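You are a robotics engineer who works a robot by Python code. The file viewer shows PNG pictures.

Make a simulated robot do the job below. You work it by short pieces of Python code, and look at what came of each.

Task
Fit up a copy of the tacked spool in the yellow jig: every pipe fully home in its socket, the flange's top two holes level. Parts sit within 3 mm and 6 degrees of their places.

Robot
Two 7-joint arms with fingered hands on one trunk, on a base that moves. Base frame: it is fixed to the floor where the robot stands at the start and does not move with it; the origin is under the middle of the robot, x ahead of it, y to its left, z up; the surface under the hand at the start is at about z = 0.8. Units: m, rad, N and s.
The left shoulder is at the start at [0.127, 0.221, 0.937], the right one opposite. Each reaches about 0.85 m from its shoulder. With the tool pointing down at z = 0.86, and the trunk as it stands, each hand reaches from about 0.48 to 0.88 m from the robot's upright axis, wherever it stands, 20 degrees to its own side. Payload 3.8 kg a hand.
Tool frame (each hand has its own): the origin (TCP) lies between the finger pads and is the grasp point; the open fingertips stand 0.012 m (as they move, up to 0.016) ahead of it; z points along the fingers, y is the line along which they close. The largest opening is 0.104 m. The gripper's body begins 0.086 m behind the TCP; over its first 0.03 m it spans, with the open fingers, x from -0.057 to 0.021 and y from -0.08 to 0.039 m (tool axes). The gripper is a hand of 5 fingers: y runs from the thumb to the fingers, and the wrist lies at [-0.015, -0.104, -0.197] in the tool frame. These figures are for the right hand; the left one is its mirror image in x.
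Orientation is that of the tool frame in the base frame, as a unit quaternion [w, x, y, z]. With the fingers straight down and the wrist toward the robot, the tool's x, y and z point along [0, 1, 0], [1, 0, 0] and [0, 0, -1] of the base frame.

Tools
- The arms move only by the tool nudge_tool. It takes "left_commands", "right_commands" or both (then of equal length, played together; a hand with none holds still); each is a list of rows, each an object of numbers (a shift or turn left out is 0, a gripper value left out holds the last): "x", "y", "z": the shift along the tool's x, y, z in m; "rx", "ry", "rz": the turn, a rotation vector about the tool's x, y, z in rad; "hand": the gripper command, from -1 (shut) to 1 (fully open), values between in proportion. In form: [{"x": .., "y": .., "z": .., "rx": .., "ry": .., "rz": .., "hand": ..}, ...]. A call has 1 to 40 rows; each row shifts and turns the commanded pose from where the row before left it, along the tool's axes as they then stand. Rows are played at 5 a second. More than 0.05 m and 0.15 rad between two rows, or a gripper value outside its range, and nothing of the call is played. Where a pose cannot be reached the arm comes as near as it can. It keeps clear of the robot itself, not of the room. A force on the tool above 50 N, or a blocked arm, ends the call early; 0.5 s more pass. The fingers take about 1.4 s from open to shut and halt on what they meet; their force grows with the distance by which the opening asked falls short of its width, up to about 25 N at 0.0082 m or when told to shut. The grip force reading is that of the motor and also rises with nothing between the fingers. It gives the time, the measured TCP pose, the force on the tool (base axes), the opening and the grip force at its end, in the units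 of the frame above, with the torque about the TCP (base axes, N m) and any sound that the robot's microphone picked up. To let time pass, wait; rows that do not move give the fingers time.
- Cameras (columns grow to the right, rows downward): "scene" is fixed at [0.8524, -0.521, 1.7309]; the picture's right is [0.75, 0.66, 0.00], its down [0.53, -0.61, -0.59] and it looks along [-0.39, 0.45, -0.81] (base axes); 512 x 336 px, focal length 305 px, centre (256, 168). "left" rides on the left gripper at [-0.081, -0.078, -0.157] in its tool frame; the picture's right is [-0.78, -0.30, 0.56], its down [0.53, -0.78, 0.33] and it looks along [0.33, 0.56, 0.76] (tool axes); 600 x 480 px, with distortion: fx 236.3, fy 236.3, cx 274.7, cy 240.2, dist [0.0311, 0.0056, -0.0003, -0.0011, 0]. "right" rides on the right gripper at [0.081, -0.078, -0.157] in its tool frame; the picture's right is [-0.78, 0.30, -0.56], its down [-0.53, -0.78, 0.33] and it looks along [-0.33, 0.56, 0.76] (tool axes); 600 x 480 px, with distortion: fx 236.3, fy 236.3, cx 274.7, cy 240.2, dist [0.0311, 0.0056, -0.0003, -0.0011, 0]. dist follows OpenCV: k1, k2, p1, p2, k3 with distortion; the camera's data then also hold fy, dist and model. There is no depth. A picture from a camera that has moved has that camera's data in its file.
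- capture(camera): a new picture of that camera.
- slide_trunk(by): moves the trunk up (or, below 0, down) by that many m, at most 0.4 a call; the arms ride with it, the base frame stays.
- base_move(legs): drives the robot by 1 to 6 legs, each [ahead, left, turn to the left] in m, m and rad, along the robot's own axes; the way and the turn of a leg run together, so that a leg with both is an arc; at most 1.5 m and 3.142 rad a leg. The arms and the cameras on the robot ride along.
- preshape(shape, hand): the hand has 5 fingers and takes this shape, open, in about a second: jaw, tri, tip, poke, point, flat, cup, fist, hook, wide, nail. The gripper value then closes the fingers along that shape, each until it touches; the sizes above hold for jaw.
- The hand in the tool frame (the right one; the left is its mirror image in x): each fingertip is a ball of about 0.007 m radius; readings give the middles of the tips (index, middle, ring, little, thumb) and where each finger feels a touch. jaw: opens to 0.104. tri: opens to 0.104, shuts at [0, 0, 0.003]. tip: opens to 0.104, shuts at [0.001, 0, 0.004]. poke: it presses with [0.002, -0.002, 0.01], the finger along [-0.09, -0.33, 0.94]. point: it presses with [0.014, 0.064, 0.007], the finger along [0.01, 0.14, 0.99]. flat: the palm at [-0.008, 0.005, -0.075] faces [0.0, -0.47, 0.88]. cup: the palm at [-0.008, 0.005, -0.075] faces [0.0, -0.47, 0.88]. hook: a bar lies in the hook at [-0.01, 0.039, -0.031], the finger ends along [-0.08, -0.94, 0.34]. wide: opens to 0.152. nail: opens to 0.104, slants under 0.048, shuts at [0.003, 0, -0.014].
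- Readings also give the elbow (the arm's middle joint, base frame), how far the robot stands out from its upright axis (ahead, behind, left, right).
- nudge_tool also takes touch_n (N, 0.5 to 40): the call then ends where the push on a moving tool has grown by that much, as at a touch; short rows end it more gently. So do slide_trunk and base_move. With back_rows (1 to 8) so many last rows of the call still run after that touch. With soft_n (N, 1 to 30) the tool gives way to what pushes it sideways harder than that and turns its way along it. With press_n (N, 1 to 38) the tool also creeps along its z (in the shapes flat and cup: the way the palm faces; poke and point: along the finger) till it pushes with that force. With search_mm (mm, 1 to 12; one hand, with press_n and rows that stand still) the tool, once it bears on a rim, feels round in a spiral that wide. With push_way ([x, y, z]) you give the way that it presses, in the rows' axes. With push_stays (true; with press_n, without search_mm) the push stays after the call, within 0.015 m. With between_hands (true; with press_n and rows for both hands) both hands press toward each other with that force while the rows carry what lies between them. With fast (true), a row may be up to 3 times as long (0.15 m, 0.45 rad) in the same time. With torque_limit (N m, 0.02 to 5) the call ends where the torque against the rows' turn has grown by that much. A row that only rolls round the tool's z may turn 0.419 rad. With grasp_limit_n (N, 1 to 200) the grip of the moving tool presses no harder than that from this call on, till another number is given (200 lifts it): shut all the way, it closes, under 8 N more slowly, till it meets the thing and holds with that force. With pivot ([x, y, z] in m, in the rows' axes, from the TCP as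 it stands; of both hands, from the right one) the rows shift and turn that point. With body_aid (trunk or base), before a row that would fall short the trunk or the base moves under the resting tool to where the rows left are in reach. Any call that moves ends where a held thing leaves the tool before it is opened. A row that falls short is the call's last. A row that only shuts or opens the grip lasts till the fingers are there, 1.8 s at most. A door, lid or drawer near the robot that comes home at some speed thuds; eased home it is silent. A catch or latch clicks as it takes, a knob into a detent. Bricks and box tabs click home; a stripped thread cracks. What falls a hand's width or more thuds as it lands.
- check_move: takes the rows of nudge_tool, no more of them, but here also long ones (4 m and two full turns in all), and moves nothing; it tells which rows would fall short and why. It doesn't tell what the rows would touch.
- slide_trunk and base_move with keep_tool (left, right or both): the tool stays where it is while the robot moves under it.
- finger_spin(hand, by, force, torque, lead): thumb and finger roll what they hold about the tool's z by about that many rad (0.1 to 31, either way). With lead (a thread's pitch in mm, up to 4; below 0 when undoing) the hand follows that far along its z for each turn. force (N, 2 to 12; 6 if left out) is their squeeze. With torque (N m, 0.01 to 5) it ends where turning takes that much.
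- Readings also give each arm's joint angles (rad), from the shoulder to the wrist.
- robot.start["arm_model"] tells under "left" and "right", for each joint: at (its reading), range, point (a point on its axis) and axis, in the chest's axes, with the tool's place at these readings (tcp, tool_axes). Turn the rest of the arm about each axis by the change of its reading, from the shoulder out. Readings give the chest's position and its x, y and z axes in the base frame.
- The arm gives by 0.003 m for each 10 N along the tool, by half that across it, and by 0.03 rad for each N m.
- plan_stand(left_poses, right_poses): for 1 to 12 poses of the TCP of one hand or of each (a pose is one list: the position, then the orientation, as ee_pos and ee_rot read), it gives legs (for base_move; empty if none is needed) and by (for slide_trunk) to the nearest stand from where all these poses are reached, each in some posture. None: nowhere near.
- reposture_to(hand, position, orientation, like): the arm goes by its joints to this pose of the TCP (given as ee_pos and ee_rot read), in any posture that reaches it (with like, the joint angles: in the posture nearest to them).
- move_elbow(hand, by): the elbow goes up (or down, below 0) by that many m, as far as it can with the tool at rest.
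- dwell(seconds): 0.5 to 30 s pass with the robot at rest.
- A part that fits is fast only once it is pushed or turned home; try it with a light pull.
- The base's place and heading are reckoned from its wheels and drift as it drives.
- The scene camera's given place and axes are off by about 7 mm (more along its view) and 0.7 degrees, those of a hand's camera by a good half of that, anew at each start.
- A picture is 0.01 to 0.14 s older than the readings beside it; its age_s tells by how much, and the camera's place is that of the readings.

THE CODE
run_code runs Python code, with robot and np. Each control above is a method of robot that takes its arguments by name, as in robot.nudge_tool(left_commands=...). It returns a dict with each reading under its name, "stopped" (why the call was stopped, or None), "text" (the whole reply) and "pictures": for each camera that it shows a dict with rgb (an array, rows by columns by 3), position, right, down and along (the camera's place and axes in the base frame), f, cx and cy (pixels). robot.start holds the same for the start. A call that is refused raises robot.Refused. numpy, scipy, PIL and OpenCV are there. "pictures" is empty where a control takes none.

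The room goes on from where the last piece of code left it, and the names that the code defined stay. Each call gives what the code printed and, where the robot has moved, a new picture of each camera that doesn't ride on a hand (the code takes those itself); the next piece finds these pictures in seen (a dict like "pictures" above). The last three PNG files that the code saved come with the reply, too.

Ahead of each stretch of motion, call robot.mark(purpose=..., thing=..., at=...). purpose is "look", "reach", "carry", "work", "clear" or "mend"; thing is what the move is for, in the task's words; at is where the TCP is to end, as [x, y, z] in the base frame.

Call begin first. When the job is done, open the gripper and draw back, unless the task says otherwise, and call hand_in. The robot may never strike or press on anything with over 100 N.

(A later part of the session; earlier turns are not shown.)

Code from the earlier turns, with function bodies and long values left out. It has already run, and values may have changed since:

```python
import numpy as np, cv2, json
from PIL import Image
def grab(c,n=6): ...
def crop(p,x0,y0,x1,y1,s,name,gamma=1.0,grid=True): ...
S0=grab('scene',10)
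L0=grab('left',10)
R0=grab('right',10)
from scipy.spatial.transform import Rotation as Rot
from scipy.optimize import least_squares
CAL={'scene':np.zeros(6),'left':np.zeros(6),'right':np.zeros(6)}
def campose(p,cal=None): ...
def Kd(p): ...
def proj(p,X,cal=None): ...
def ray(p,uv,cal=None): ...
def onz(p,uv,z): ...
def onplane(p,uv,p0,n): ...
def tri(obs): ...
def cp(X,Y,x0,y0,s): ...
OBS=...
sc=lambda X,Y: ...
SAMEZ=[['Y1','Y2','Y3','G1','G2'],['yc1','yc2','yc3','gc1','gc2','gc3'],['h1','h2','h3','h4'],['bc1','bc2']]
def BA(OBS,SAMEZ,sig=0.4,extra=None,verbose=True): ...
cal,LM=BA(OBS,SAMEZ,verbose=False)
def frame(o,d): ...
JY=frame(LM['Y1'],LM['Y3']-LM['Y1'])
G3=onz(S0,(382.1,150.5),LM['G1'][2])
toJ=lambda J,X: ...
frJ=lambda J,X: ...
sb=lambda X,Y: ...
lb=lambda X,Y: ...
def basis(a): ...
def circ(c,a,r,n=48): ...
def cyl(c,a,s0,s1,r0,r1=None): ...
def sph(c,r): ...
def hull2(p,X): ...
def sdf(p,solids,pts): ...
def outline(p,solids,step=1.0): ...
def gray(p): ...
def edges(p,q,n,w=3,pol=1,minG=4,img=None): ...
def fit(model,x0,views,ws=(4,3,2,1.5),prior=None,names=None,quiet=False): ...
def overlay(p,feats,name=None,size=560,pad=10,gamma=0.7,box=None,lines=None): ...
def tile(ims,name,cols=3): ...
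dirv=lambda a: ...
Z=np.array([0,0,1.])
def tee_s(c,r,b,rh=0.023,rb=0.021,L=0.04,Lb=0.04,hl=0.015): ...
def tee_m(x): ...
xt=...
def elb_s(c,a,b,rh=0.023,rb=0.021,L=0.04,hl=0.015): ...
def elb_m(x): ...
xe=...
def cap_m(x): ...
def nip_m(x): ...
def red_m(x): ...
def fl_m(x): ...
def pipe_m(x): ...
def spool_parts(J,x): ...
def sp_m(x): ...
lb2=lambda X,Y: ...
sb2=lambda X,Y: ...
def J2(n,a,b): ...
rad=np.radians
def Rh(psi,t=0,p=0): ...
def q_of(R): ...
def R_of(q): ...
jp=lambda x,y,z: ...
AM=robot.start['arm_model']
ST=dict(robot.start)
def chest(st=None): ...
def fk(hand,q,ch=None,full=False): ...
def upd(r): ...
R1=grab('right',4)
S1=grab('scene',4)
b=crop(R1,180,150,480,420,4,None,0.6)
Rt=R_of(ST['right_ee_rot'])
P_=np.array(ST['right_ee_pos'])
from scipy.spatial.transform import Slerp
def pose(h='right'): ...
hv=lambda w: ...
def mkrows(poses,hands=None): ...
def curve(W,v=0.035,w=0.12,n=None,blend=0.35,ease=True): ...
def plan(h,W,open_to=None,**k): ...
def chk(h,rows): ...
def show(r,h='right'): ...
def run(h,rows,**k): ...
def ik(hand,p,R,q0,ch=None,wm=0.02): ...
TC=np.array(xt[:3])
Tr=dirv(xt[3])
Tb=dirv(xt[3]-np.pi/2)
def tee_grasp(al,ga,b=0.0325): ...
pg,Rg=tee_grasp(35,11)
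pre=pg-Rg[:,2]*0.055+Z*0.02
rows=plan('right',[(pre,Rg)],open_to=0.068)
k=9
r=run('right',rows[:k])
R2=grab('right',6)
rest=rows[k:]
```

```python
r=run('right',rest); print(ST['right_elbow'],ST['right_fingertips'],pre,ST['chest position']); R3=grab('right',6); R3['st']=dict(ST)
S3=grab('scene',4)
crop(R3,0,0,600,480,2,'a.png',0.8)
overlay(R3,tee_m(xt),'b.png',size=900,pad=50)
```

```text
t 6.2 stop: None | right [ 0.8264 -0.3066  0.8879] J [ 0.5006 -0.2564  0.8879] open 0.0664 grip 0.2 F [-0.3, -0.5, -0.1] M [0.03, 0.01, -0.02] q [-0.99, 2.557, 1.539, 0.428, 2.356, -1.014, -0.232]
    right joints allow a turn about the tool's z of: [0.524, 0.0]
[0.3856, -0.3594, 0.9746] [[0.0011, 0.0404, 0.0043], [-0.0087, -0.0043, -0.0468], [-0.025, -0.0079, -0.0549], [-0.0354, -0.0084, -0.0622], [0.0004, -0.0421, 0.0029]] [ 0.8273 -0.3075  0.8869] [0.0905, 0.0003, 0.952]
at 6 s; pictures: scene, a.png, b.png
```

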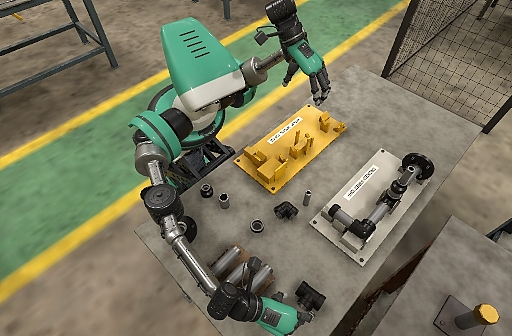

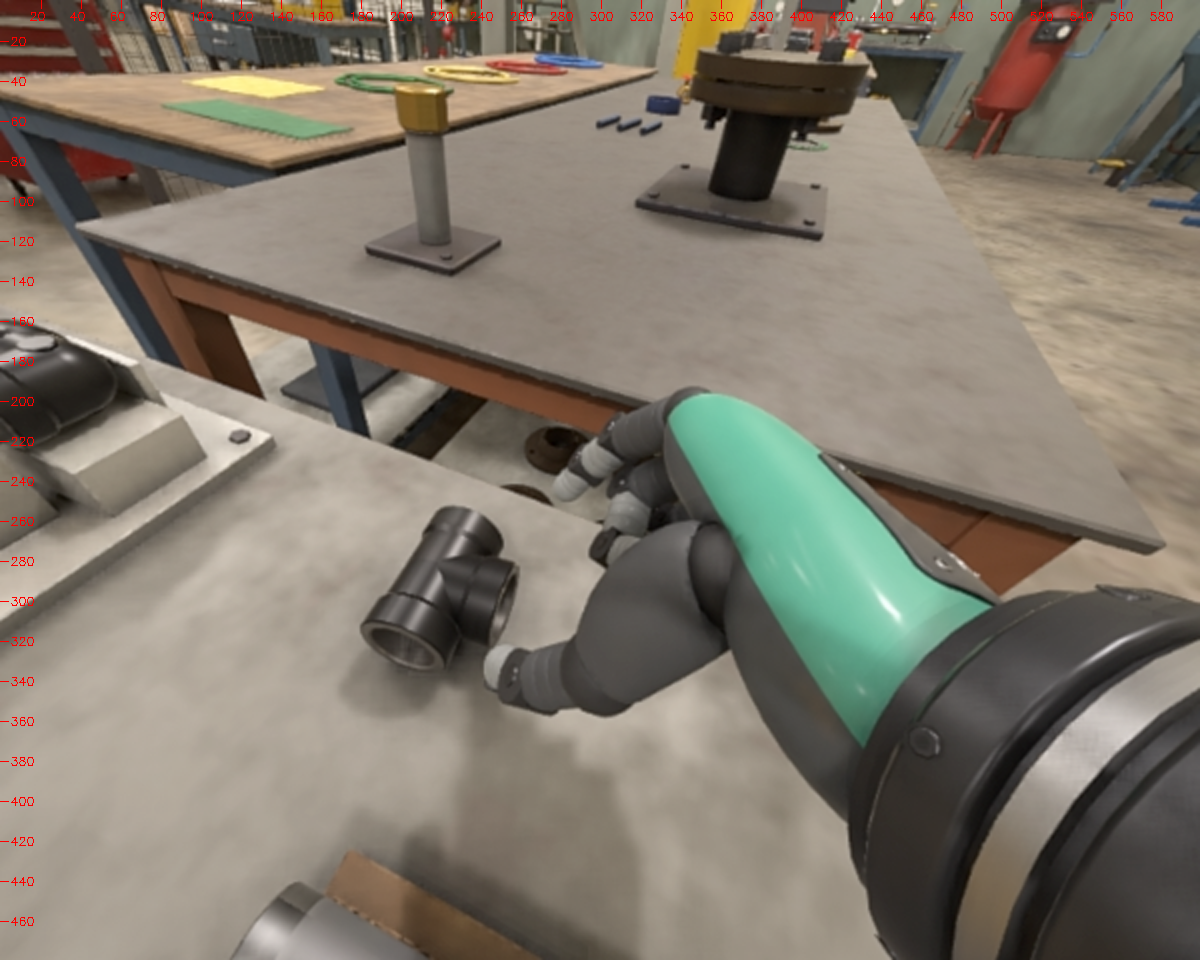

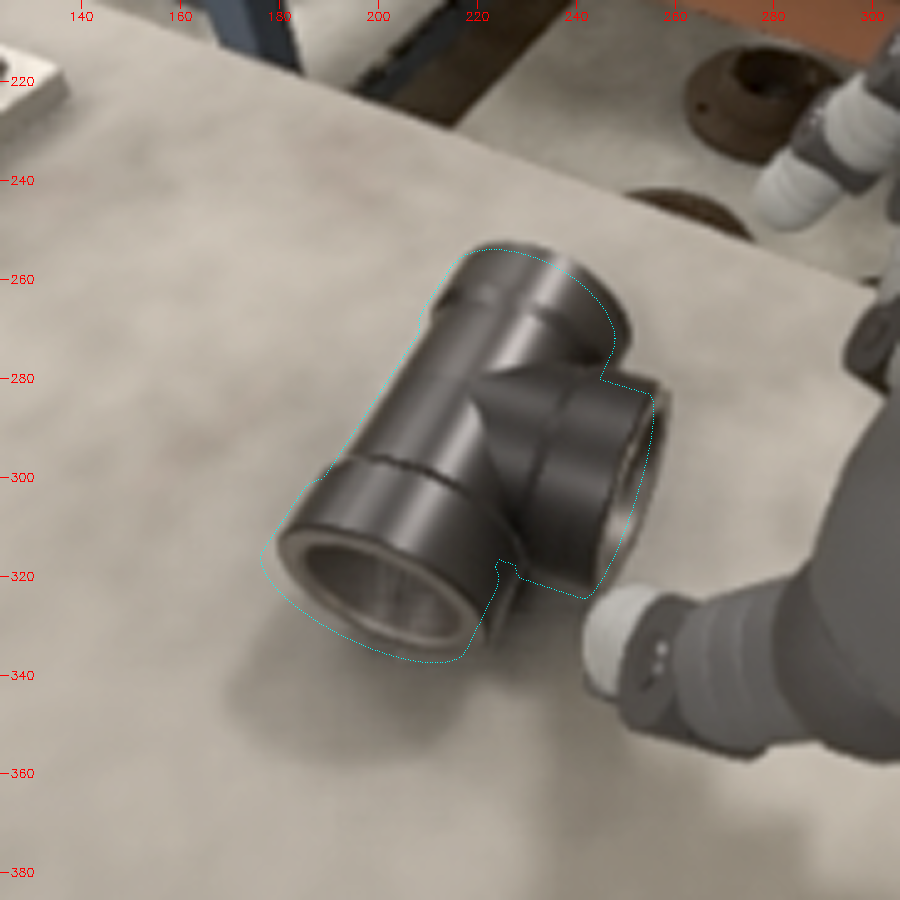

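```python
def shift_obs(p,feats,X,ws=(5,3,2,1.5),sh0=(0,0)):
    sh=np.array(sh0,float); uv=proj(p,X); H,W=p['rgb'].shape[:2]
    o,R=campose(p)
    if (X-o)@R[:,2]<0.03 or not(5<uv[0]<W-5 and 5<uv[1]<H-5): return None
    OL=[outline(p,ft[0]) for ft in feats]; tot=sum(len(q) for q,n in OL)
    for w in ws:
        E=[]
        for ft,(q,n) in zip(feats,OL):
            q=q+sh
            if 'mask' in p:
                qi=np.clip(np.round(q).astype(int),0,[W-1,H-1]); ok=~p['mask'][qi[:,1],qi[:,0]]; q,n=q[ok],n[ok]
            if len(q)==0: continue
            e=edges(p,q,n,w,ft[1])
            if len(e): E.append(([hull2(p,s)[1] for s in ft[0]],e))
        if not E: return None
        def f(x): return np.concatenate([np.min([np.max((e-x[:2])@h[:,:2].T+h[:,2],1) for h in Hs],0)-x[2] for Hs,e in E]+[[x[2]*1.0]])
        s=least_squares(f,np.r_[sh,0],loss='cauchy',f_scale=0.5); sh=s.x[:2]
    return uv+sh,sh,np.sum(np.abs(s.fun)<0.6)/tot,s.x[2]
bolt=lambda X:[([cyl(X,Z,-0.003,0.001,0.0072)],1)]
FE={k:bolt for k in ['Y1','Y2','Y3','Y4','G1','G2','G3']}
FE['tee']=lambda X:tee_m(np.r_[X,xt[3:]])
FE['elb']=lambda X:elb_m(np.r_[X,xe[3:]])
FE['cap']=lambda X:[([circ(X,Z,0.0172)],1)]
FE['nip']=lambda X:[([circ(X,Z,0.0126)],1)]
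FE['thin']=lambda X:[([circ(X,Z,0.0064)],1)]
FE['red']=lambda X:[([circ(X,Z,0.0156)],-1),([circ(X,Z,0.0116)],1)]
FE['hub']=lambda X:[([circ(X,Z,0.0237)],-1),([circ(X,Z,0.0173)],1)]
for k in ['h1','h2','h3','h4']: FE[k]=lambda X:[([circ(X,Z,0.0076)],1)]
LM['tee']=np.array(xt[:3]); LM['elb']=np.array(xe[:3]); LM['G3']=G3; LM['Y4']=jp(0.1808,0.4297,0.8166)
def addobs(p,keys,minq=0.5,ws=(5,3,2,1.5)):
    out=[]
    for k in keys:
        r=shift_obs(p,FE[k](LM[k]),LM[k],ws if k in('tee','elb') or p['cam']!='scene' else (1.5,1,1))
        if r is None: continue
        out.append(f'{k} {np.round(r[1],1)} q{r[2]:.2f}'+('' if r[2]>=minq else ' X'))
        if r[2]>=minq:
            OBS[k]=[o for o in OBS.get(k,[]) if o[0] is not p]+[(p,r[0])]
    print(p['cam'],'; '.join(out))
addobs(S0,['Y1','Y2','Y3','G1','G2','G3','tee','elb','cap','nip','thin','red','hub','h1','h2','h3','h4'],ws=(2,1.5))
addobs(L0,['Y1','Y2','Y3','G1','G2','tee','elb','cap','thin'],ws=(2,1.5))
addobs(R0,['Y2','G1','G2','tee','elb','cap','nip','thin','red','hub','h1','h2','h3','h4'],ws=(2,1.5))
addobs(R2,['G1','G2','tee','elb','cap'])
addobs(R3,['G2','tee'])
OBS.pop('G3',None)
c2=lambda X,Y:cp(X,Y,0,0,2)
OBS['bc1'].append((R2,c2(324,741))); OBS['bc2'].append((R2,c2(545,849))); OBS['bc1']=OBS['bc1']
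OBS['gc1'].append((R2,c2(181,431))); OBS['gc2']+= [(R2,c2(357,310)),(R3,c2(273,437))]
SAMEZ.append(['tee','elb'])
cal,LM_=BA(OBS,SAMEZ)
```

```text
scene Y1 [ 0.2 -0.1] q1.08; Y2 [-0.  -0.2] q1.08; Y3 [-0.1 -0.1] q1.09; G1 [ 0. -0.] q1.07; G2 [ 0.3 -0.1] q1.06; G3 [0.2 0.1] q1.08; tee [-0. -0.] q0.99; elb [-0.1  0.1] q0.97; cap [ 0.3 -0.1] q1.00; nip [-0.1  0. ] q1.04; thin [-0.1 -0. ] q1.08; red [-0.2 -0.2] q1.02; hub [ 0.1 -0.1] q1.00; h1 [0.1 0.2] q0.87; h2 [0.1 0.2] q1.07; h3 [0.2 0. ] q1.07; h4 [0.2 0.4] q1.07
left Y1 [-0.1  0.4] q0.88; Y2 [0.1 0.4] q1.00; Y3 [-0.2  0.5] q1.00; G1 [-0.   0.1] q1.00; G2 [0.2 0.4] q0.63; tee [-0.  -0.1] q0.77; elb [-0.   0.1] q0.96; cap [-0.8 -0.4] q0.95; thin [-0.1  0.3] q1.00
right Y2 [0.2 0.1] q1.00; G1 [ 0.4 -0.1] q1.00; G2 [-0.  -0.4] q1.00; tee [0.2 0.1] q0.88; elb [0.1 0. ] q0.98; cap [ 0.3 -0.8] q1.02; nip [ 0.4 -0.1] q1.02; thin [0.2 0.2] q1.03; red [ 0.5 -0. ] q0.99; hub [ 0.5 -0.3] q0.96; h1 [0.  0.1] q1.03; h2 [0.2 0.2] q1.04; h3 [0.  0.2] q1.04; h4 [0.1 0.3] q1.00
right G1 [ 1.2 -1.8] q1.00; G2 [ 0.4 -1.5] q1.00; tee [ 0.4 -1.2] q0.84; elb [ 1. -2.] q0.89; cap [ 1.1 -3.3] q0.98
right G2 [ 2.8 -1.2] q0.97; tee [ 3.1 -1.6] q0.83
scene [ 0.01    0.0012 -0.0127  0.0011  0.0085 -0.0034]
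left [-0.0006  0.001  -0.0001 -0.0059 -0.0043 -0.0033]
right [ 0.0002  0.0011 -0.0015 -0.0072  0.001  -0.0086]
Y1 [ 0.3438 -0.0144  0.8102] [[-0.1, -0.1], [-0.0, -0.0]]
Y2 [ 0.5268 -0.0257  0.8101] [[-0.1, 0.1], [0.2, -0.3], [-0.2, -0.2]]
Y3 [0.3709 0.4205 0.8102] [[0.1, -0.0], [0.0, 0.0]]
G1 [ 0.7167 -0.0368  0.8102] [[0.1, -0.0], [-0.1, -0.1], [-0.2, -0.2], [0.1, 0.6]]
G2 [ 0.9    -0.0484  0.8102] [[-0.1, -0.0], [-0.5, -0.1], [0.0, 0.2], [-0.1, 1.1], [-0.0, -0.3]]
thin [0.6485 0.0082 0.8703] [[0.1, 0.1], [0.1, -0.0], [-0.0, -0.0]]
Gthin [0.866  0.1669 1.0384] [[-0.1, 0.1], [-0.1, -0.0]]
cap [ 0.579  -0.1739  0.8163] [[0.0, -0.2], [0.1, 0.0], [-0.2, -0.0], [0.1, -0.1]]
nip [ 0.4371 -0.1841  0.8497] [[0.0, -0.0], [0.0, 0.0]]
red [ 0.3521 -0.1903  0.8323] [[-0.0, 0.0], [-0.0, -0.0]]
hub [ 0.3978 -0.353   0.8215] [[-0.1, 0.0], [-0.0, -0.0]]
h1 [ 0.4158 -0.317   0.8093] [[-0.0, -0.0], [-0.0, -0.0]]
h2 [ 0.4341 -0.3709  0.8094] [[-0.1, 0.1], [-0.1, -0.0]]
h3 [ 0.3801 -0.3888  0.8094] [[-0.1, 0.1], [-0.1, -0.1]]
h4 [ 0.3622 -0.3352  0.8093] [[-0.2, -0.2], [0.0, -0.1]]
yc2 [ 0.5407 -0.0405  0.8054] [[-0.0, -0.1], [0.0, 0.2], [0.1, -0.2]]
yc1 [ 0.3288 -0.0275  0.8054] [[0.4, -0.1], [0.1, -0.0]]
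yc3 [0.3564 0.4371 0.8054] [[-0.2, 0.0], [-0.1, -0.0]]
gc1 [ 0.7015 -0.0502  0.8055] [[0.0, 0.2], [-0.3, 0.5], [-0.1, -0.3], [0.3, 1.3]]
gc2 [ 0.9127 -0.0632  0.8053] [[0.1, -0.0], [0.5, 0.5], [0.1, 0.5], [0.2, -0.2], [-0.3, -0.6]]
bc1 [ 0.56   -0.2611  0.8029] [[0.1, 0.3], [0.0, -0.3], [-0.2, -0.1], [0.0, 1.0]]
bc2 [ 0.557  -0.4106  0.8028] [[0.6, -0.1], [0.1, -0.1], [0.1, 0.1]]
tee [ 0.8409 -0.2426  0.8171] [[-0.1, 0.1], [0.3, -0.2], [0.2, 0.1], [0.0, 0.6], [-0.4, -1.6]]
elb [ 0.6111 -0.0586  0.8173] [[0.1, -0.2], [-0.1, 0.2], [-0.3, -0.2], [0.5, 0.3]]
at 6 s; pictures: none, as the robot has not moved
```

```python
R0['st']=dict(robot.start); L0['st']=dict(robot.start)
for p in (R0,R2,R3):
    P_=np.array(p['st']['right_ee_pos']);R=R_of(p['st']['right_ee_rot'])
    print(R.T@(p['position']-P_),R.T@p['along'],R.T@p['right'],p['st']['robot x, y, heading'],p['st']['chest position'],p['st']['chest axes'][0], 'fk err',fk('right',p['st']['right_joint angles'],chest(p['st']))[0]-P_, Rot.from_matrix(fk('right',p['st']['right_joint angles'],chest(p['st']))[1]@R.T).as_rotvec())
# static hand mask of the right camera
HM=np.zeros((480,600),np.uint8)
cv2.fillPoly(HM,[np.array([(272,222),(300,200),(348,188),(415,222),(500,292),(600,285),(600,480),(432,480),(418,405),(360,335),(300,365),(262,378),(228,378),(236,320),(282,300),(288,262),(272,252)])],1); HM=HM>0
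for p in (R0,R1,R2,R3): p['mask']=HM
sift=cv2.SIFT_create(contrastThreshold=0.01)
def feats(p):
    if 'kp' not in p:
        g=cv2.cvtColor(p['rgb'],cv2.COLOR_RGB2GRAY); g=cv2.resize(g,None,fx=2,fy=2,interpolation=cv2.INTER_CUBIC)
        m=None if 'mask' not in p else cv2.resize((~p['mask']).astype(np.uint8),None,fx=2,fy=2)
        kp,de=sift.detectAndCompute(g,m); p['kp']=(np.array([k.pt for k in kp])+0.5-0.25)/2-0.5; p['de']=de
    return p['kp'],p['de']
def match(a,b,tol=5):
    ka,da=feats(a);kb,db=feats(b); ms=cv2.BFMatcher().knnMatch(da,db,k=2); out=[]
    for m,n in ms:
        if m.distance<0.75*n.distance:
            try: X,e=tri([(a,ka[m.queryIdx]),(b,kb[m.trainIdx])])
            except: continue
            o,R=campose(a)
            if np.abs(e).max()<tol/2 and (X-o)@R[:,2]>0.1 and X[2]>-0.3: out.append((ka[m.queryIdx],kb[m.trainIdx],X,e))
    return out
for a,b in [(R0,R2),(R2,R3),(R0,R3)]:
    M=match(a,b); print(len(M))
    for m in M[::max(1,len(M)//14)]: print(np.round(m[0]),np.round(m[1]),m[2],m[3])
```

```text
[ 0.0809 -0.0785 -0.1559] [-0.3319  0.5555  0.7624] [-0.777   0.2974 -0.5549] [-0.0004, 0.001, -0.002] [0.0908, 0.0012, 0.9524] [0.9097, 0.0, -0.4153] fk err [-0.0005  0.0007 -0.0013] [-0.0003  0.0021 -0.0018]
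[ 0.0827 -0.0765 -0.1568] [-0.3333  0.5574  0.7605] [-0.7755  0.2966 -0.5573] [-0.0004, 0.001, -0.002] [0.0903, 0.0013, 0.9526] [0.9099, 0.0, -0.4147] fk err [0.0007 0.002  0.0009] [-0.0014 -0.0021  0.0008]
[ 0.0807 -0.0778 -0.157 ] [-0.3337  0.5571  0.7605] [-0.7754  0.2967 -0.5575] [-0.0004, 0.001, -0.002] [0.0905, 0.0003, 0.952] [0.9088, 0.0, -0.4172] fk err [-0.0013  0.0011  0.0005] [-0.0007 -0.001  -0.0018]
365
[ 78. 112.] [ 17. 233.] [ 0.6385 -0.0009  0.7993] [[0.0, -0.7], [0.1, 0.6]]
[200. 142.] [196. 228.] [ 0.7706 -0.1839  0.7951] [[-0.1, -0.5], [0.2, 0.4]]
[298. 112.] [327. 157.] [ 1.0734 -0.3545  0.8606] [[0.1, -0.2], [-0.0, 0.2]]
[361. 184.] [426. 214.] [ 2.4376 -1.5063  0.0479] [[0.1, -0.1], [-0.1, 0.1]]
[379. 192.] [452. 219.] [ 2.6015 -1.8174  0.025 ] [[0.1, -0.1], [-0.0, 0.1]]
[388. 179.] [460. 202.] [ 2.9465 -1.9521  0.0328] [[0.0, -0.0], [-0.0, 0.1]]
[394. 140.] [453. 158.] [ 3.8911 -2.0213  0.0424] [[-0.0, 0.0], [-0.0, -0.0]]
[400. 178.] [476. 196.] [ 3.2164 -2.1993  0.0344] [[-0.0, 0.1], [0.0, -0.1]]
[405. 158.] [473. 174.] [ 3.6148 -2.2089  0.0809] [[-0.0, 0.1], [0.0, -0.1]]
[410. 177.] [489. 193.] [ 3.4546 -2.4311  0.0333] [[-0.1, 0.1], [0.0, -0.1]]
[417. 211.] [517. 231.] [ 2.8823 -2.5623  0.0406] [[-0.0, 0.1], [0.0, -0.1]]
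[424. 102.] [475. 112.] [ 6.7473 -3.0662 -0.0268] [[0.0, 0.1], [-0.0, -0.1]]
[432.  43.] [465.  57.] [ 7.9129 -2.5295  0.4554] [[0.1, 0.1], [-0.1, -0.1]]
[440. 159.] [524. 164.] [ 4.44   -3.0759  0.1565] [[-0.1, 0.3], [0.0, -0.2]]
[505.  89.] [592.  65.] [ 5.7731 -3.3422  1.0767] [[-0.0, -0.0], [0.0, 0.0]]
149
[137. 152.] [ 41. 233.] [ 0.8173 -0.0479  0.8526] [[-0.3, 2.1], [-0.1, -1.4]]
[207.  81.] [185. 125.] [ 1.1354 -0.0062  0.8595] [[-0.2, 0.3], [0.1, -0.3]]
[323.  66.] [335.  85.] [ 1.6367 -0.2247  0.868 ] [[0.5, -0.1], [-0.4, 0.1]]
[362.  87.] [388.  94.] [ 1.6191 -0.3906  0.8683] [[-0.4, -0.1], [0.3, 0.0]]
[398. 124.] [453. 120.] [ 1.4895 -0.5537  0.8584] [[0.1, 0.1], [-0.0, -0.0]]
[447. 130.] [504. 130.] [ 5.4201 -2.3496 -0.1268] [[-0.0, -0.1], [0.0, 0.1]]
[453. 158.] [523. 157.] [ 4.4815 -2.3214 -0.1518] [[-0.0, -0.2], [0.1, 0.2]]
[455. 107.] [505. 105.] [ 5.9662 -2.3769  0.0723] [[-0.1, -0.1], [0.1, 0.1]]
[460. 162.] [538. 159.] [ 4.1278 -2.2658 -0.04  ] [[-0.0, -0.0], [0.0, 0.0]]
[464. 224.] [581. 234.] [ 2.592  -1.9264  0.0314] [[-0.1, 0.1], [0.0, -0.1]]
[469. 141.] [539. 135.] [ 5.1638 -2.6485 -0.0746] [[0.0, 0.1], [-0.0, -0.1]]
[473. 148.] [549. 141.] [ 5.0248 -2.7133 -0.0896] [[0.0, 0.1], [-0.0, -0.1]]
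[478. 152.] [558. 143.] [ 4.934  -2.7691 -0.0836] [[-0.0, -0.1], [0.0, 0.1]]
[485. 136.] [561. 125.] [ 5.7292 -3.0758 -0.0519] [[0.0, 0.0], [-0.0, -0.0]]
[497. 137.] [580. 122.] [ 6.0253 -3.4064 -0.0563] [[-0.0, -0.0], [0.0, 0.0]]
37
[240.  20.] [226. 118.] [ 1.1828 -0.0754  0.8734] [[-0.4, 0.3], [0.2, -0.3]]
[316.  21.] [342.  81.] [ 1.6479 -0.245   0.8819] [[-0.6, -0.0], [0.4, -0.1]]
[332. 150.] [478. 215.] [ 1.047  -0.5166  0.8625] [[0.2, -0.2], [-0.0, 0.1]]
[335.  83.] [408. 118.] [ 1.433  -0.4427  0.863 ] [[0.5, 0.3], [-0.3, -0.1]]
[345. 123.] [466. 157.] [ 1.2443 -0.5376  0.8636] [[0.0, 0.2], [-0.1, -0.1]]
[382. 179.] [548. 209.] [ 2.8429 -1.8433  0.037 ] [[-0.1, 0.1], [0.0, -0.1]]
[395. 107.] [493. 127.] [ 5.0309 -2.0533 -0.015 ] [[0.0, 0.1], [-0.0, -0.1]]
[395. 144.] [529. 161.] [ 3.9869 -2.1306 -0.0222] [[-0.0, 0.0], [-0.0, -0.0]]
[398. 174.] [572. 192.] [ 3.2975 -2.1798  0.0123] [[-0.1, 0.1], [-0.0, -0.1]]
[399. 146.] [538. 159.] [ 4.0209 -2.2052 -0.0058] [[-0.0, 0.0], [-0.0, -0.0]]
[402.  91.] [491. 110.] [ 5.8714 -2.2133 -0.0062] [[-0.1, -0.4], [0.2, 0.3]]
[403. 150.] [550. 160.] [ 4.0426 -2.3144 -0.0072] [[0.0, -0.0], [0.0, 0.0]]
[411. 151.] [565. 157.] [ 4.3709 -2.6028 -0.053 ] [[0.0, -0.1], [0.0, 0.1]]
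[412.  66.] [485.  88.] [ 8.4342 -2.7699 -0.1189] [[-0.2, -0.4], [0.3, 0.3]]
[417. 108.] [528. 114.] [ 6.0945 -2.7875 -0.0363] [[0.0, 0.2], [-0.1, -0.2]]
[424. 113.] [544. 113.] [ 6.383  -3.1047 -0.0544] [[0.0, 0.1], [-0.0, -0.1]]
[457.  76.] [565.  60.] [ 8.9511 -3.9858  0.3767] [[0.0, 0.0], [-0.0, -0.0]]
[466.  17.] [531.  15.] [ 8.8701 -2.9042  1.0041] [[0.0, 0.0], [-0.0, -0.0]]
[475.  27.] [554.  13.] [ 8.7924 -3.2019  1.0411] [[-0.0, -0.0], [0.0, 0.0]]
at 6 s; pictures: none, as the robot has not moved
```

```python
import scipy.sparse as sps, scipy.sparse.linalg as spl
r=robot.capture(camera='right'); p=r['pictures']['right']; print(r['right_ee_pos'],r['right_ee_rot'],p['position'],R3['position'],ST['right_ee_pos'],ST['right_ee_rot'],r['t'])
def campose(p,cal=None,dl=None):
    cal=CAL if cal is None else cal
    c=cal[p['cam']]+(p.get('dl',0) if dl is None else dl)
    if 'R_' not in p:
        R=np.array([p['right'],p['down'],p['along']]).T; U,_,Vt=np.linalg.svd(R); p['R_']=U@Vt
    R=p['R_']
    return np.array(p['position'])+R@c[:3], R@Rot.from_rotvec(c[3:6]).as_matrix()
def proj_(p,X,c):
    return proj({**p,'dl':0},X,{p['cam']:c})
PRI={'scene':np.r_[0.006,0.006,0.010,0.009,0.009,0.009],'left':np.r_[0.003,0.003,0.004,0.005,0.005,0.005],'right':np.r_[0.003,0.003,0.004,0.005,0.005,0.005]}
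VN=np.r_[[0.0008]*3,[0.002]*3]
TIES=[]
def BA2(OBS,SAMEZ,TIES,DIST=(),ZP=(),it=12,verbose=True,apply=True):
    keys=list(OBS); tracks=[OBS[k] for k in keys]+[t[0] for t in TIES]
    X=np.array([LM[k] if k in LM else tri(OBS[k])[0] for k in keys]+[t[1] for t in TIES],float)
    sg=np.array([0.6 if k[:2] in('yc','gc','bc') else 0.3 for k in keys]+[0.4]*len(TIES))
    views=[]; 
    for t in tracks:
        for p,uv in t:
            if not any(p is v for v in views): views.append(p)
    for v in views: campose(v)
    vo=[[(i,uv) for i,t in enumerate(tracks) for p,uv in t if p is v] for v in views]
    cams=['scene','left','right']; nv=len(views); off=18+6*nv
    x=np.r_[np.concatenate([CAL[c] for c in cams]),np.concatenate([v.get('dl',np.zeros(6))+np.zeros(6) for v in views]),X.ravel()]
    ki={k:i for i,k in enumerate(keys)}
    for _ in range(it):
        I=[];J=[];V=[];r=[];n=0; res={}
        def add(cols,vals,rr):
            nonlocal n
            I.extend([n]*len(cols));J.extend(cols);V.extend(vals);r.append(rr);n+=1
        X=x[off:].reshape(-1,3)
        for ci,c in enumerate(cams):
            for j in range(6): add([6*ci+j],[1/PRI[c][j]],x[6*ci+j]/PRI[c][j])
        for vi,v in enumerate(views):
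            s=v.get('vn',VN) if v['cam']!='scene' else VN*0.01
            for j in range(6): add([18+6*vi+j],[1/s[j]],x[18+6*vi+j]/s[j])
            ci=cams.index(v['cam']); c=x[6*ci:6*ci+6]+x[18+6*vi:24+6*vi]
            idx=np.array([i for i,_ in vo[vi]]); uv=np.array([u for _,u in vo[vi]],float)
            f0=proj_(v,X[idx],c); e=f0-uv; res[vi]=(idx,e)
            w=1/sg[idx]/np.sqrt(1+(np.linalg.norm(e,axis=1)/sg[idx]/2)**2)
            Jc=[(proj_(v,X[idx],c+np.eye(6)[j]*1e-6)-f0)/1e-6 for j in range(6)]; Jx=[(proj_(v,X[idx]+np.eye(3)[j]*1e-6,c)-f0)/1e-6 for j in range(3)]
            for a in range(2):
                rows=n+np.arange(len(idx))
                for j in range(6):
                    for col in (6*ci+j,18+6*vi+j): I.extend(rows);J.extend([col]*len(idx));V.extend(Jc[j][:,a]*w)
                for j in range(3): I.extend(rows);J.extend(off+3*idx+j);V.extend(Jx[j][:,a]*w)
                r.extend(e[:,a]*w); n+=len(idx)
        for g in SAMEZ:
            g=[ki[k] for k in g if k in ki]
            for a in g: add([off+3*b+2 for b in g],[((a==b)-1/len(g))/0.0003 for b in g],(X[a,2]-X[g,2].mean())/0.0003)
        for a,b,d,s in DIST:
            a,b=ki[a],ki[b]; u=X[a]-X[b]; L=np.linalg.norm(u); u=u/L
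            add([off+3*a+j for j in range(3)]+[off+3*b+j for j in range(3)],list(u/s)+list(-u/s),(L-d)/s)
        for a,z,s in ZP: add([off+3*ki[a]+2],[1/s],(X[ki[a],2]-z)/s)
        A=sps.csr_matrix((V,(I,J)),shape=(n,len(x))); r=np.array(r); H=(A.T@A+sps.eye(len(x))*1.0).tocsc()
        dx=spl.spsolve(H,-A.T@r); x=x+dx
    X=x[off:].reshape(-1,3)
    lu=spl.splu(H); sd=np.sqrt(np.diag(lu.solve(np.eye(len(x))[:,:18])[:18]))
    cal={c:x[6*i:6*i+6] for i,c in enumerate(cams)}
    for i,c in enumerate(cams): print(c,cal[c],'sd',sd[6*i:6*i+6])
    if verbose:
        for vi,v in enumerate(views): print(v['cam'],'dl',x[18+6*vi:24+6*vi],'n',len(res[vi][0]),'med',np.round(np.median(np.linalg.norm(res[vi][1],axis=1)),2),[(keys[i],np.round(e,1).tolist()) for i,e in zip(*res[vi]) if i<len(keys) and np.abs(e).max()>0.6])
    if apply:
        CAL.update(cal)
        for vi,v in enumerate(views): v['dl']=x[18+6*vi:24+6*vi].copy()
        for k in keys: LM[k]=X[ki[k]].copy()
        for i,t in enumerate(TIES): t[1]=X[len(keys)+i].copy()
    return {k:X[ki[k]] for k in keys}
def addties(a,b,nmax=120):
    M=[m for m in match(a,b) if np.linalg.norm(m[2])<12]
    M=M[::max(1,len(M)//nmax)]
    for m in M: TIES.append([[(a,m[0]),(b,m[1])],m[2]])
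    print('ties',len(M))
for a,b in [(R0,R2),(R2,R3),(R0,R3),(S0,R0),(S0,L0),(L0,R0),(S0,R2)]: addties(a,b)
X_=BA2(OBS,SAMEZ,TIES)
for k in X_: print(k,X_[k])
print(np.linalg.norm(LM['h1']-LM['h3']),np.linalg.norm(LM['h2']-LM['h4']),np.linalg.norm(LM['Y1']-LM['Y3']))
zz=np.array([t[1] for t in TIES]); m=(zz[:,2]<0.2)&(np.linalg.norm(zz,axis=1)<6); print(np.round(zz[m][::6],3))
m=(abs(zz[:,2]-0.8)<0.02)&(zz[:,0]<0.95); print(np.round(zz[m][::3],4))
```

```text
Traceback (most recent call last):
  File "code18", line 3, in <module>
    r=robot.capture(camera='right'); p=r['pictures']['right']; print(r['right_ee_pos'],r['right_ee_rot'],p['position'],R3['position'],ST['right_ee_pos'],ST['right_ee_rot'],r['t'])
                                                                     ~^^^^^^^^^^^^^^^^
KeyError: 'right_ee_pos'
at 6 s; pictures: none, as the robot has not moved
```

```python
import scipy.sparse as sps, scipy.sparse.linalg as spl
print(r['text'],r.keys(),p['position'],R3['position'])
def campose(p,cal=None,dl=None):
    cal=CAL if cal is None else cal
    c=cal[p['cam']]+(p.get('dl',0) if dl is None else dl)
    if 'R_' not in p:
        R=np.array([p['right'],p['down'],p['along']]).T; U,_,Vt=np.linalg.svd(R); p['R_']=U@Vt
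    R=p['R_']
    return np.array(p['position'])+R@c[:3], R@Rot.from_rotvec(c[3:6]).as_matrix()
def proj_(p,X,c):
    return proj({**p,'dl':0},X,{p['cam']:c})
PRI={'scene':np.r_[0.006,0.006,0.010,0.009,0.009,0.009],'left':np.r_[0.003,0.003,0.004,0.005,0.005,0.005],'right':np.r_[0.003,0.003,0.004,0.005,0.005,0.005]}
VN=np.r_[[0.0008]*3,[0.002]*3]
TIES=[]
def BA2(OBS,SAMEZ,TIES,DIST=(),ZP=(),it=12,verbose=True,apply=True):
    keys=list(OBS); tracks=[OBS[k] for k in keys]+[t[0] for t in TIES]
    X=np.array([LM[k] if k in LM else tri(OBS[k])[0] for k in keys]+[t[1] for t in TIES],float)
    sg=np.array([0.6 if k[:2] in('yc','gc','bc') else 0.3 for k in keys]+[0.4]*len(TIES))
    views=[]; 
    for t in tracks:
        for p,uv in t:
            if not any(p is v for v in views): views.append(p)
    for v in views: campose(v)
    vo=[[(i,uv) for i,t in enumerate(tracks) for p,uv in t if p is v] for v in views]
    cams=['scene','left','right']; nv=len(views); off=18+6*nv
    x=np.r_[np.concatenate([CAL[c] for c in cams]),np.concatenate([v.get('dl',np.zeros(6))+np.zeros(6) for v in views]),X.ravel()]
    ki={k:i for i,k in enumerate(keys)}
    for _ in range(it):
        I=[];J=[];V=[];r=[];n=0; res={}
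        def add(cols,vals,rr):
            nonlocal n
            I.extend([n]*len(cols));J.extend(cols);V.extend(vals);r.append(rr);n+=1
        X=x[off:].reshape(-1,3)
        for ci,c in enumerate(cams):
            for j in range(6): add([6*ci+j],[1/PRI[c][j]],x[6*ci+j]/PRI[c][j])
        for vi,v in enumerate(views):
            s=v.get('vn',VN) if v['cam']!='scene' else VN*0.01
            for j in range(6): add([18+6*vi+j],[1/s[j]],x[18+6*vi+j]/s[j])
            ci=cams.index(v['cam']); c=x[6*ci:6*ci+6]+x[18+6*vi:24+6*vi]
            idx=np.array([i for i,_ in vo[vi]]); uv=np.array([u for _,u in vo[vi]],float)
            f0=proj_(v,X[idx],c); e=f0-uv; res[vi]=(idx,e)
            w=1/sg[idx]/np.sqrt(1+(np.linalg.norm(e,axis=1)/sg[idx]/2)**2)
            Jc=[(proj_(v,X[idx],c+np.eye(6)[j]*1e-6)-f0)/1e-6 for j in range(6)]; Jx=[(proj_(v,X[idx]+np.eye(3)[j]*1e-6,c)-f0)/1e-6 for j in range(3)]
            for a in range(2):
                rows=n+np.arange(len(idx))
                for j in range(6):
                    for col in (6*ci+j,18+6*vi+j): I.extend(rows);J.extend([col]*len(idx));V.extend(Jc[j][:,a]*w)
                for j in range(3): I.extend(rows);J.extend(off+3*idx+j);V.extend(Jx[j][:,a]*w)
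                r.extend(e[:,a]*w); n+=len(idx)
        for g in SAMEZ:
            g=[ki[k] for k in g if k in ki]
            for a in g: add([off+3*b+2 for b in g],[((a==b)-1/len(g))/0.0003 for b in g],(X[a,2]-X[g,2].mean())/0.0003)
        for a,b,d,s in DIST:
            a,b=ki[a],ki[b]; u=X[a]-X[b]; L=np.linalg.norm(u); u=u/L
            add([off+3*a+j for j in range(3)]+[off+3*b+j for j in range(3)],list(u/s)+list(-u/s),(L-d)/s)
        for a,z,s in ZP: add([off+3*ki[a]+2],[1/s],(X[ki[a],2]-z)/s)
        A=sps.csr_matrix((V,(I,J)),shape=(n,len(x))); r=np.array(r); H=(A.T@A+sps.eye(len(x))*1.0).tocsc()
        dx=spl.spsolve(H,-A.T@r); x=x+dx
    X=x[off:].reshape(-1,3)
    lu=spl.splu(H); sd=np.sqrt(np.diag(lu.solve(np.eye(len(x))[:,:18])[:18]))
    cal={c:x[6*i:6*i+6] for i,c in enumerate(cams)}
    for i,c in enumerate(cams): print(c,cal[c],'sd',sd[6*i:6*i+6])
    if verbose:
        for vi,v in enumerate(views): print(v['cam'],'dl',x[18+6*vi:24+6*vi],'n',len(res[vi][0]),'med',np.round(np.median(np.linalg.norm(res[vi][1],axis=1)),2),[(keys[i],np.round(e,1).tolist()) for i,e in zip(*res[vi]) if i<len(keys) and np.abs(e).max()>0.6])
    if apply:
        CAL.update(cal)
        for vi,v in enumerate(views): v['dl']=x[18+6*vi:24+6*vi].copy()
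        for k in keys: LM[k]=X[ki[k]].copy()
        for i,t in enumerate(TIES): t[1]=X[len(keys)+i].copy()
    return {k:X[ki[k]] for k in keys}
def addties(a,b,nmax=120):
    M=[m for m in match(a,b) if np.linalg.norm(m[2])<12]
    M=M[::max(1,len(M)//nmax)]
    for m in M: TIES.append([[(a,m[0]),(b,m[1])],m[2]])
    print('ties',len(M))
for a,b in [(R0,R2),(R2,R3),(R0,R3),(S0,R0),(S0,L0),(L0,R0),(S0,R2)]: addties(a,b)
X_=BA2(OBS,SAMEZ,TIES)
for k in X_: print(k,X_[k])
print(np.linalg.norm(LM['h1']-LM['h3']),np.linalg.norm(LM['h2']-LM['h4']),np.linalg.norm(LM['Y1']-LM['Y3']))
zz=np.array([t[1] for t in TIES]); m=(zz[:,2]<0.2)&(np.linalg.norm(zz,axis=1)<6); print(np.round(zz[m][::6],3))
m=(abs(zz[:,2]-0.8)<0.02)&(zz[:,0]<0.95); print(np.round(zz[m][::3],4))
```

```text
taken dict_keys(['stopped', 'text', 'taken', 'pictures']) [ 0.7184 -0.3367  1.0449] [ 0.7184 -0.3367  1.0449]
ties 121
ties 145
ties 36
ties 9
ties 13
ties 8
ties 14
scene [ 0.005   0.0005 -0.0081  0.0007  0.0122 -0.    ] sd [0.0033 0.0029 0.0031 0.0025 0.0032 0.0026]
left [ 0.0008 -0.0003  0.0002 -0.0031 -0.0019 -0.0004] sd [0.002  0.0022 0.002  0.0029 0.0034 0.0029]
right [-0.0001  0.0018 -0.0007 -0.0086  0.0009 -0.0037] sd [0.002  0.002  0.0022 0.0024 0.0024 0.0026]
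scene dl [ 0.  0. -0.  0.  0. -0.] n 60 med 0.13 [('bc2', [0.8, -0.1])]
left dl [ 0.0001 -0.      0.     -0.0005 -0.0003 -0.0001] n 37 med 0.09 [('G2', [-0.6, -0.2])]
right dl [-0.0003 -0.0003 -0.0001 -0.0012  0.0005  0.0005] n 193 med 0.09 []
right dl [ 0.0008  0.0006 -0.0002 -0.0013 -0.0001 -0.0016] n 289 med 0.09 [('gc2', [0.3, -1.1]), ('bc1', [-0.0, 0.9])]
right dl [-0.0006 -0.0002  0.0002  0.0012 -0.0003  0.0006] n 184 med 0.09 []
Y1 [ 0.3449 -0.0159  0.813 ]
Y2 [ 0.5266 -0.0278  0.813 ]
Y3 [0.3737 0.4157 0.813 ]
G1 [ 0.715  -0.0401  0.813 ]
G2 [ 0.8974 -0.052   0.8131]
thin [0.6476 0.0052 0.8727]
Gthin [0.864  0.1621 1.0397]
cap [ 0.5779 -0.1755  0.8184]
nip [ 0.4365 -0.1845  0.8521]
red [ 0.3522 -0.1902  0.8346]
hub [ 0.3967 -0.352   0.8234]
h1 [ 0.4148 -0.3163  0.8113]
h2 [ 0.4326 -0.3699  0.8113]
h3 [ 0.3788 -0.3875  0.8113]
h4 [ 0.3613 -0.3341  0.8113]
yc2 [ 0.5402 -0.0426  0.8084]
yc1 [ 0.33   -0.0289  0.8084]
yc3 [0.3594 0.4321 0.8084]
gc1 [ 0.7001 -0.0531  0.8085]
gc2 [ 0.9098 -0.0669  0.8084]
bc1 [ 0.5588 -0.262   0.8055]
bc2 [ 0.5551 -0.41    0.8054]
tee [ 0.8374 -0.2442  0.8198]
elb [ 0.6102 -0.0613  0.8199]
0.07970433984896348 0.07970388621534613 0.432612347990477
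[[ 2.446 -1.508  0.05 ]
 [ 2.971 -1.722  0.05 ]
 [ 2.748 -1.912  0.038]
 [ 4.485 -1.761  0.095]
 [ 3.453 -2.015  0.062]
 [ 2.635 -2.176  0.05 ]
 [ 3.417 -2.362 -0.022]
 [ 3.493 -2.43  -0.007]
 [ 3.734 -2.407  0.075]
 [ 3.166 -2.532  0.067]
 [ 4.346 -2.64   0.108]
 [ 3.314 -2.889  0.077]
 [ 4.596 -3.249  0.094]
 [ 4.982 -2.158  0.001]
 [ 4.986 -2.182  0.065]
 [ 3.376 -1.972  0.02 ]
 [ 4.554 -2.217  0.037]
 [ 2.699 -1.899  0.057]
 [ 3.745 -2.181  0.033]
 [ 3.156 -2.103  0.028]
 [ 4.155 -2.347  0.052]
 [ 4.349 -2.499 -0.004]
 [ 3.344 -2.309  0.008]
 [ 4.831 -1.971  0.051]
 [ 3.955 -2.164  0.028]
 [ 4.297 -2.553 -0.016]]
[[ 0.6387 -0.0018  0.7964]
 [ 0.6299 -0.1676  0.8009]
 [ 0.7151 -0.212   0.796 ]
 [ 0.8158 -0.2524  0.8133]
 [ 0.9107 -0.0607  0.8136]
 [ 0.7405 -0.2023  0.7976]
 [ 0.535  -0.4356  0.7966]
 [ 0.4816 -0.2749  0.7964]
 [ 0.5149 -0.1177  0.7986]
 [ 0.5352 -0.0367  0.8101]
 [ 0.6199  0.1517  0.797 ]
 [ 0.7445  0.1521  0.8136]
 [ 0.7366 -0.2374  0.7968]
 [ 0.8313 -0.3854  0.7937]
 [ 0.586  -0.2193  0.7953]
 [ 0.8108 -0.1594  0.7983]]
at 6 s; pictures: none, as the robot has not moved
```

```python
CAMT={'right':(np.array([0.081,-0.078,-0.157]),np.array([[-0.776,0.297,-0.5565],[-0.5354,-0.7761,0.3333],[-0.3329,0.5566,0.7611]]).T),
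      'left':(np.array([-0.081,-0.078,-0.157]),np.array([[-0.776,-0.297,0.5565],[0.5354,-0.7761,0.3333],[0.3329,0.5566,0.7611]]).T)}
def toolview(p):
    o,R=CAMT[p['cam']]; q={k:v for k,v in p.items() if k not in('R_','dl','kp','de','mask')}
    q.update(position=o,right=R[:,0],down=R[:,1],along=R[:,2]); return q
R1['st']={'right_fingertips':[[0.0008, 0.058, 0.0035], [-0.0092, -0.0037, -0.0425], [-0.0244, -0.0081, -0.0499], [-0.0364, -0.0086, -0.056], [-0.0006, -0.0592, 0.0021]]}
ims=[]
for p in (R0,R1,R2,R3):
    for i in (0,4):
        t=np.array(p['st']['right_fingertips'][i]); ims.append(overlay(toolview(p),[([sph(t,0.007)],0)],size=340,pad=14,gamma=0.8)); print(t)
tile(ims,'a.png',4)
```

```text
[0.0065 0.0582 0.0034]
[-0.0006 -0.0592  0.0021]
[0.0008 0.058  0.0035]
[-0.0006 -0.0592  0.0021]
[0.0011 0.0404 0.0043]
[ 0.0004 -0.0421  0.0029]
[0.0011 0.0404 0.0043]
[ 0.0004 -0.0421  0.0029]
at 6 s; pictures: a.png
```

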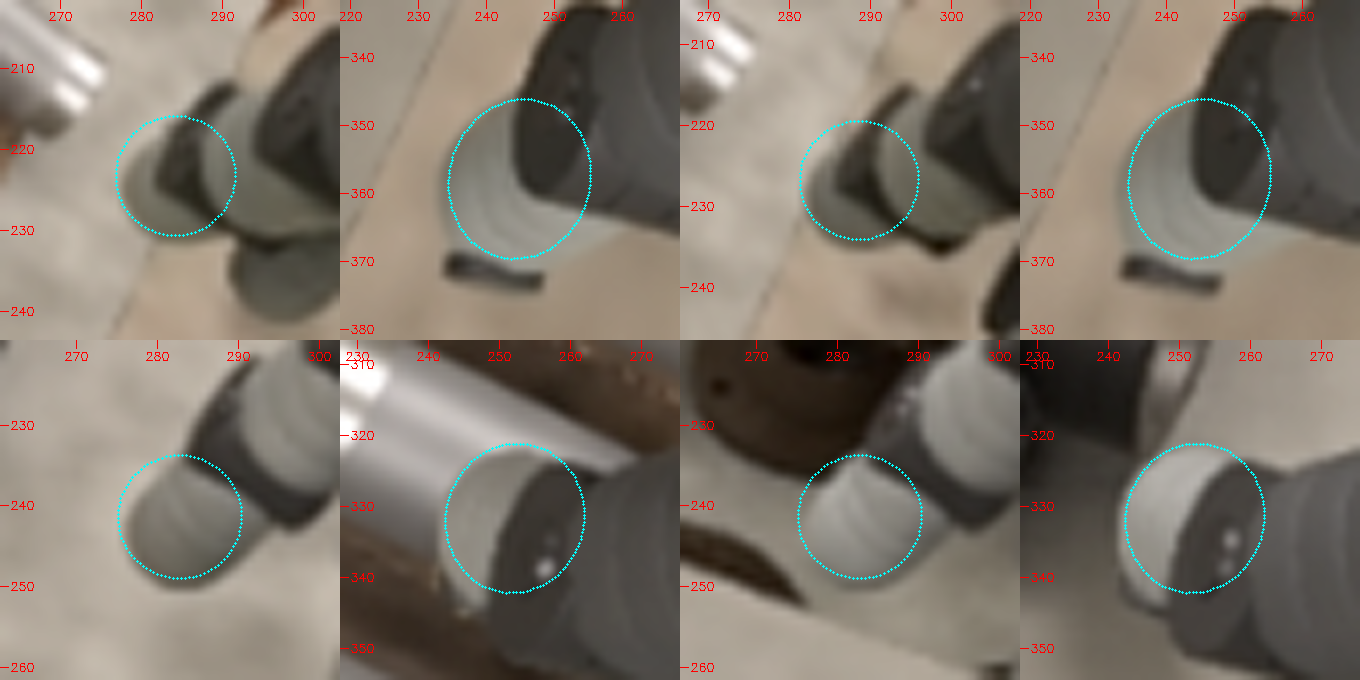

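```python
def orth(R): U,_,Vt=np.linalg.svd(R); return U@Vt
for h in CAMT: CAMT[h]=(CAMT[h][0],orth(CAMT[h][1]))
def tcp_of(p):
    o,R=campose(p,{p['cam']:np.zeros(6)}); c,Rc=CAMT[p['cam']]; Rt=R@Rc.T
    return o-Rt@c,Rt
xt=fit(tee_m,np.r_[LM['tee'],xt[3:]],[S0,R0,R2,R3,R3],ws=(3,2,1.5),prior=[.01,.01,.01,.2,.003,.003,.01,.01,.003])
print(tcp_of(R3)[0],pose()[0],pre)
TC=np.array(xt[:3]); Tr=dirv(xt[3]); Tb=dirv(xt[3]-np.pi/2)
pg,Rg=tee_grasp(35,11,0.0325); print(pg)
pc,Rc=tcp_of(R3); 
pgc=pg-Rg[:,2]*0.0035-Rg[:,0]*0.0007   # tips stand 3.5 mm ahead of the TCP
ps=curve([(pc,Rc),(pgc,Rg)],v=0.018)
rows=mkrows(ps); chk('right',rows)
overlay(R3,tee_m(xt),'b.png',size=700,pad=20)
```

```text
[ 0.8373 -0.2443  0.8198  0.0482  0.0225  0.0205  0.0384  0.0386  0.0149] med res 0.12 808
[ 0.827  -0.3063  0.8879] [ 0.8264 -0.3066  0.8879] [ 0.8273 -0.3075  0.8869]
[ 0.8389 -0.2767  0.8198]
CHECK 6 every row is in reach
right fingertips at the last pose, as now bent (base frame): [[0.878, -0.275, 0.825], [0.83, -0.314, 0.852], [0.828, -0.332, 0.849], [0.828, -0.345, 0.848], [0.797, -0.28, 0.81]]
at 6 s; pictures: scene, b.png
```

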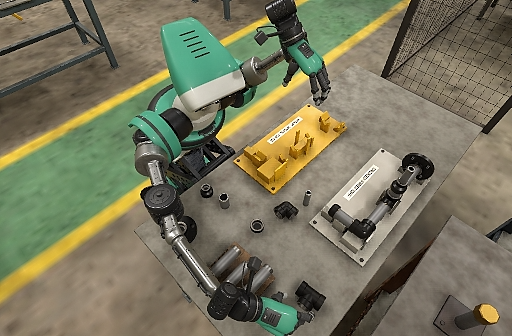

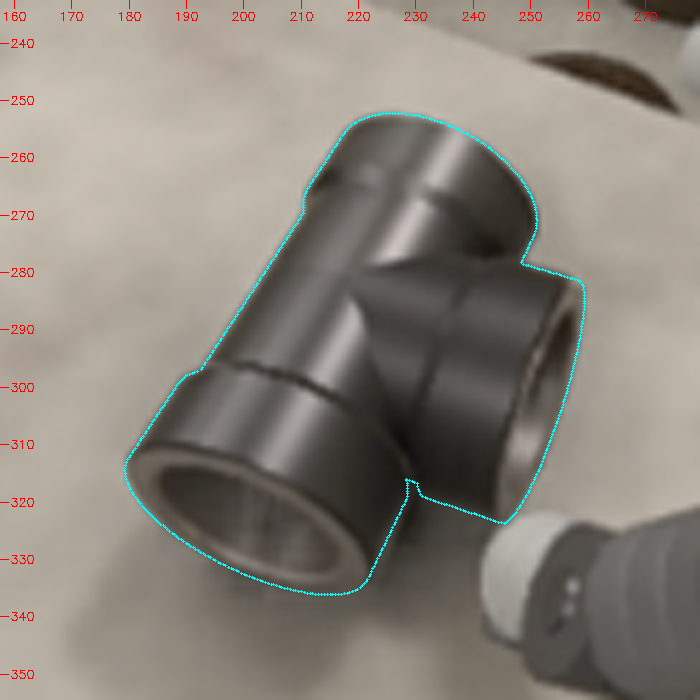

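```python
def snap(h='right',n=5):
    p=grab(h,n); p['st']=dict(ST)
    if h=='right': p['mask']=HM
    return p
r=run('right',rows); print(ST['right_elbow'],pgc)
R4=snap(); del R4['mask']
pc,Rc=tcp_of(R4)
tips=[pc+Rc@np.array(ST['right_fingertips'][i]) for i in (0,4)]
for t in tips: print((t-TC)@np.array([Tr,Tb,Z]).T)
overlay(R4,tee_m(xt)+[([sph(t,0.007)],0) for t in tips],'b.png',size=900,pad=20)
```

```text
t 7.7 stop: None | right [ 0.8377 -0.2803  0.8216] J [ 0.5101 -0.2294  0.8216] open 0.0664 grip 0.0 F [-0.6, 0.4, 0.1] M [0.01, -0.01, -0.01] q [-1.107, 2.557, 1.548, 0.513, 2.372, -0.871, -0.26]
    right joints allow a turn about the tool's z of: [0.524, 0.0]
[0.3852, -0.3582, 0.9448] [ 0.8386 -0.2793  0.8222]
[0.0389 0.0307 0.0056]
[-0.0422  0.0322 -0.0095]
at 8 s; pictures: scene, b.png
```

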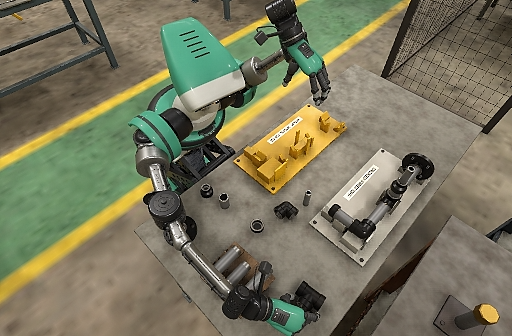

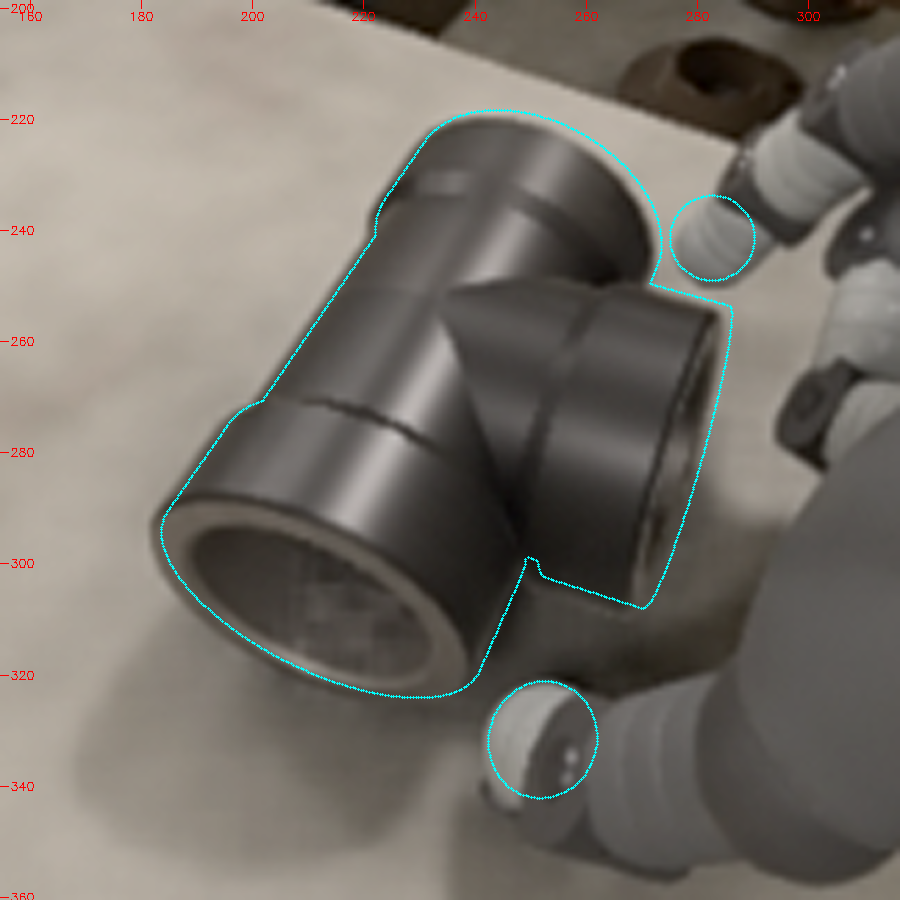

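```python
r=run('right',[{'hand':-1}]); print(ST['right_fingertips'])
R5=snap(); del R5['mask']
pc,Rc=tcp_of(R5)
tips=[pc+Rc@np.array(ST['right_fingertips'][i]) for i in (0,4)]
for t in tips: print((t-TC)@np.array([Tr,Tb,Z]).T)
overlay(R5,tee_m(xt)+[([sph(t,0.007)],0) for t in tips],'b.png',size=900,pad=20)
```

```text
t 10.0 stop: None | right [ 0.8374 -0.2803  0.821 ] J [ 0.5098 -0.2294  0.821 ] open 0.0269 grip 25.1 F [1.1, -0.5, -0.9] M [0.04, 0.0, -0.02] q [-1.105, 2.557, 1.548, 0.513, 2.37, -0.873, -0.258]
    left_mean force: [0.07, -0.09, -0.06]
    right_mean force: [-0.02, 0.18, 0.04]
    right joints allow a turn about the tool's z of: [0.524, 0.0]
[[0.001, 0.0107, 0.0007], [-0.0087, -0.0039, -0.0556], [-0.024, -0.0081, -0.0618], [-0.0357, -0.0079, -0.0693], [-0.0014, -0.0123, -0.0005]]
[0.0094 0.0333 0.0032]
[-0.0131  0.036  -0.0016]
at 11 s; pictures: scene, b.png
```

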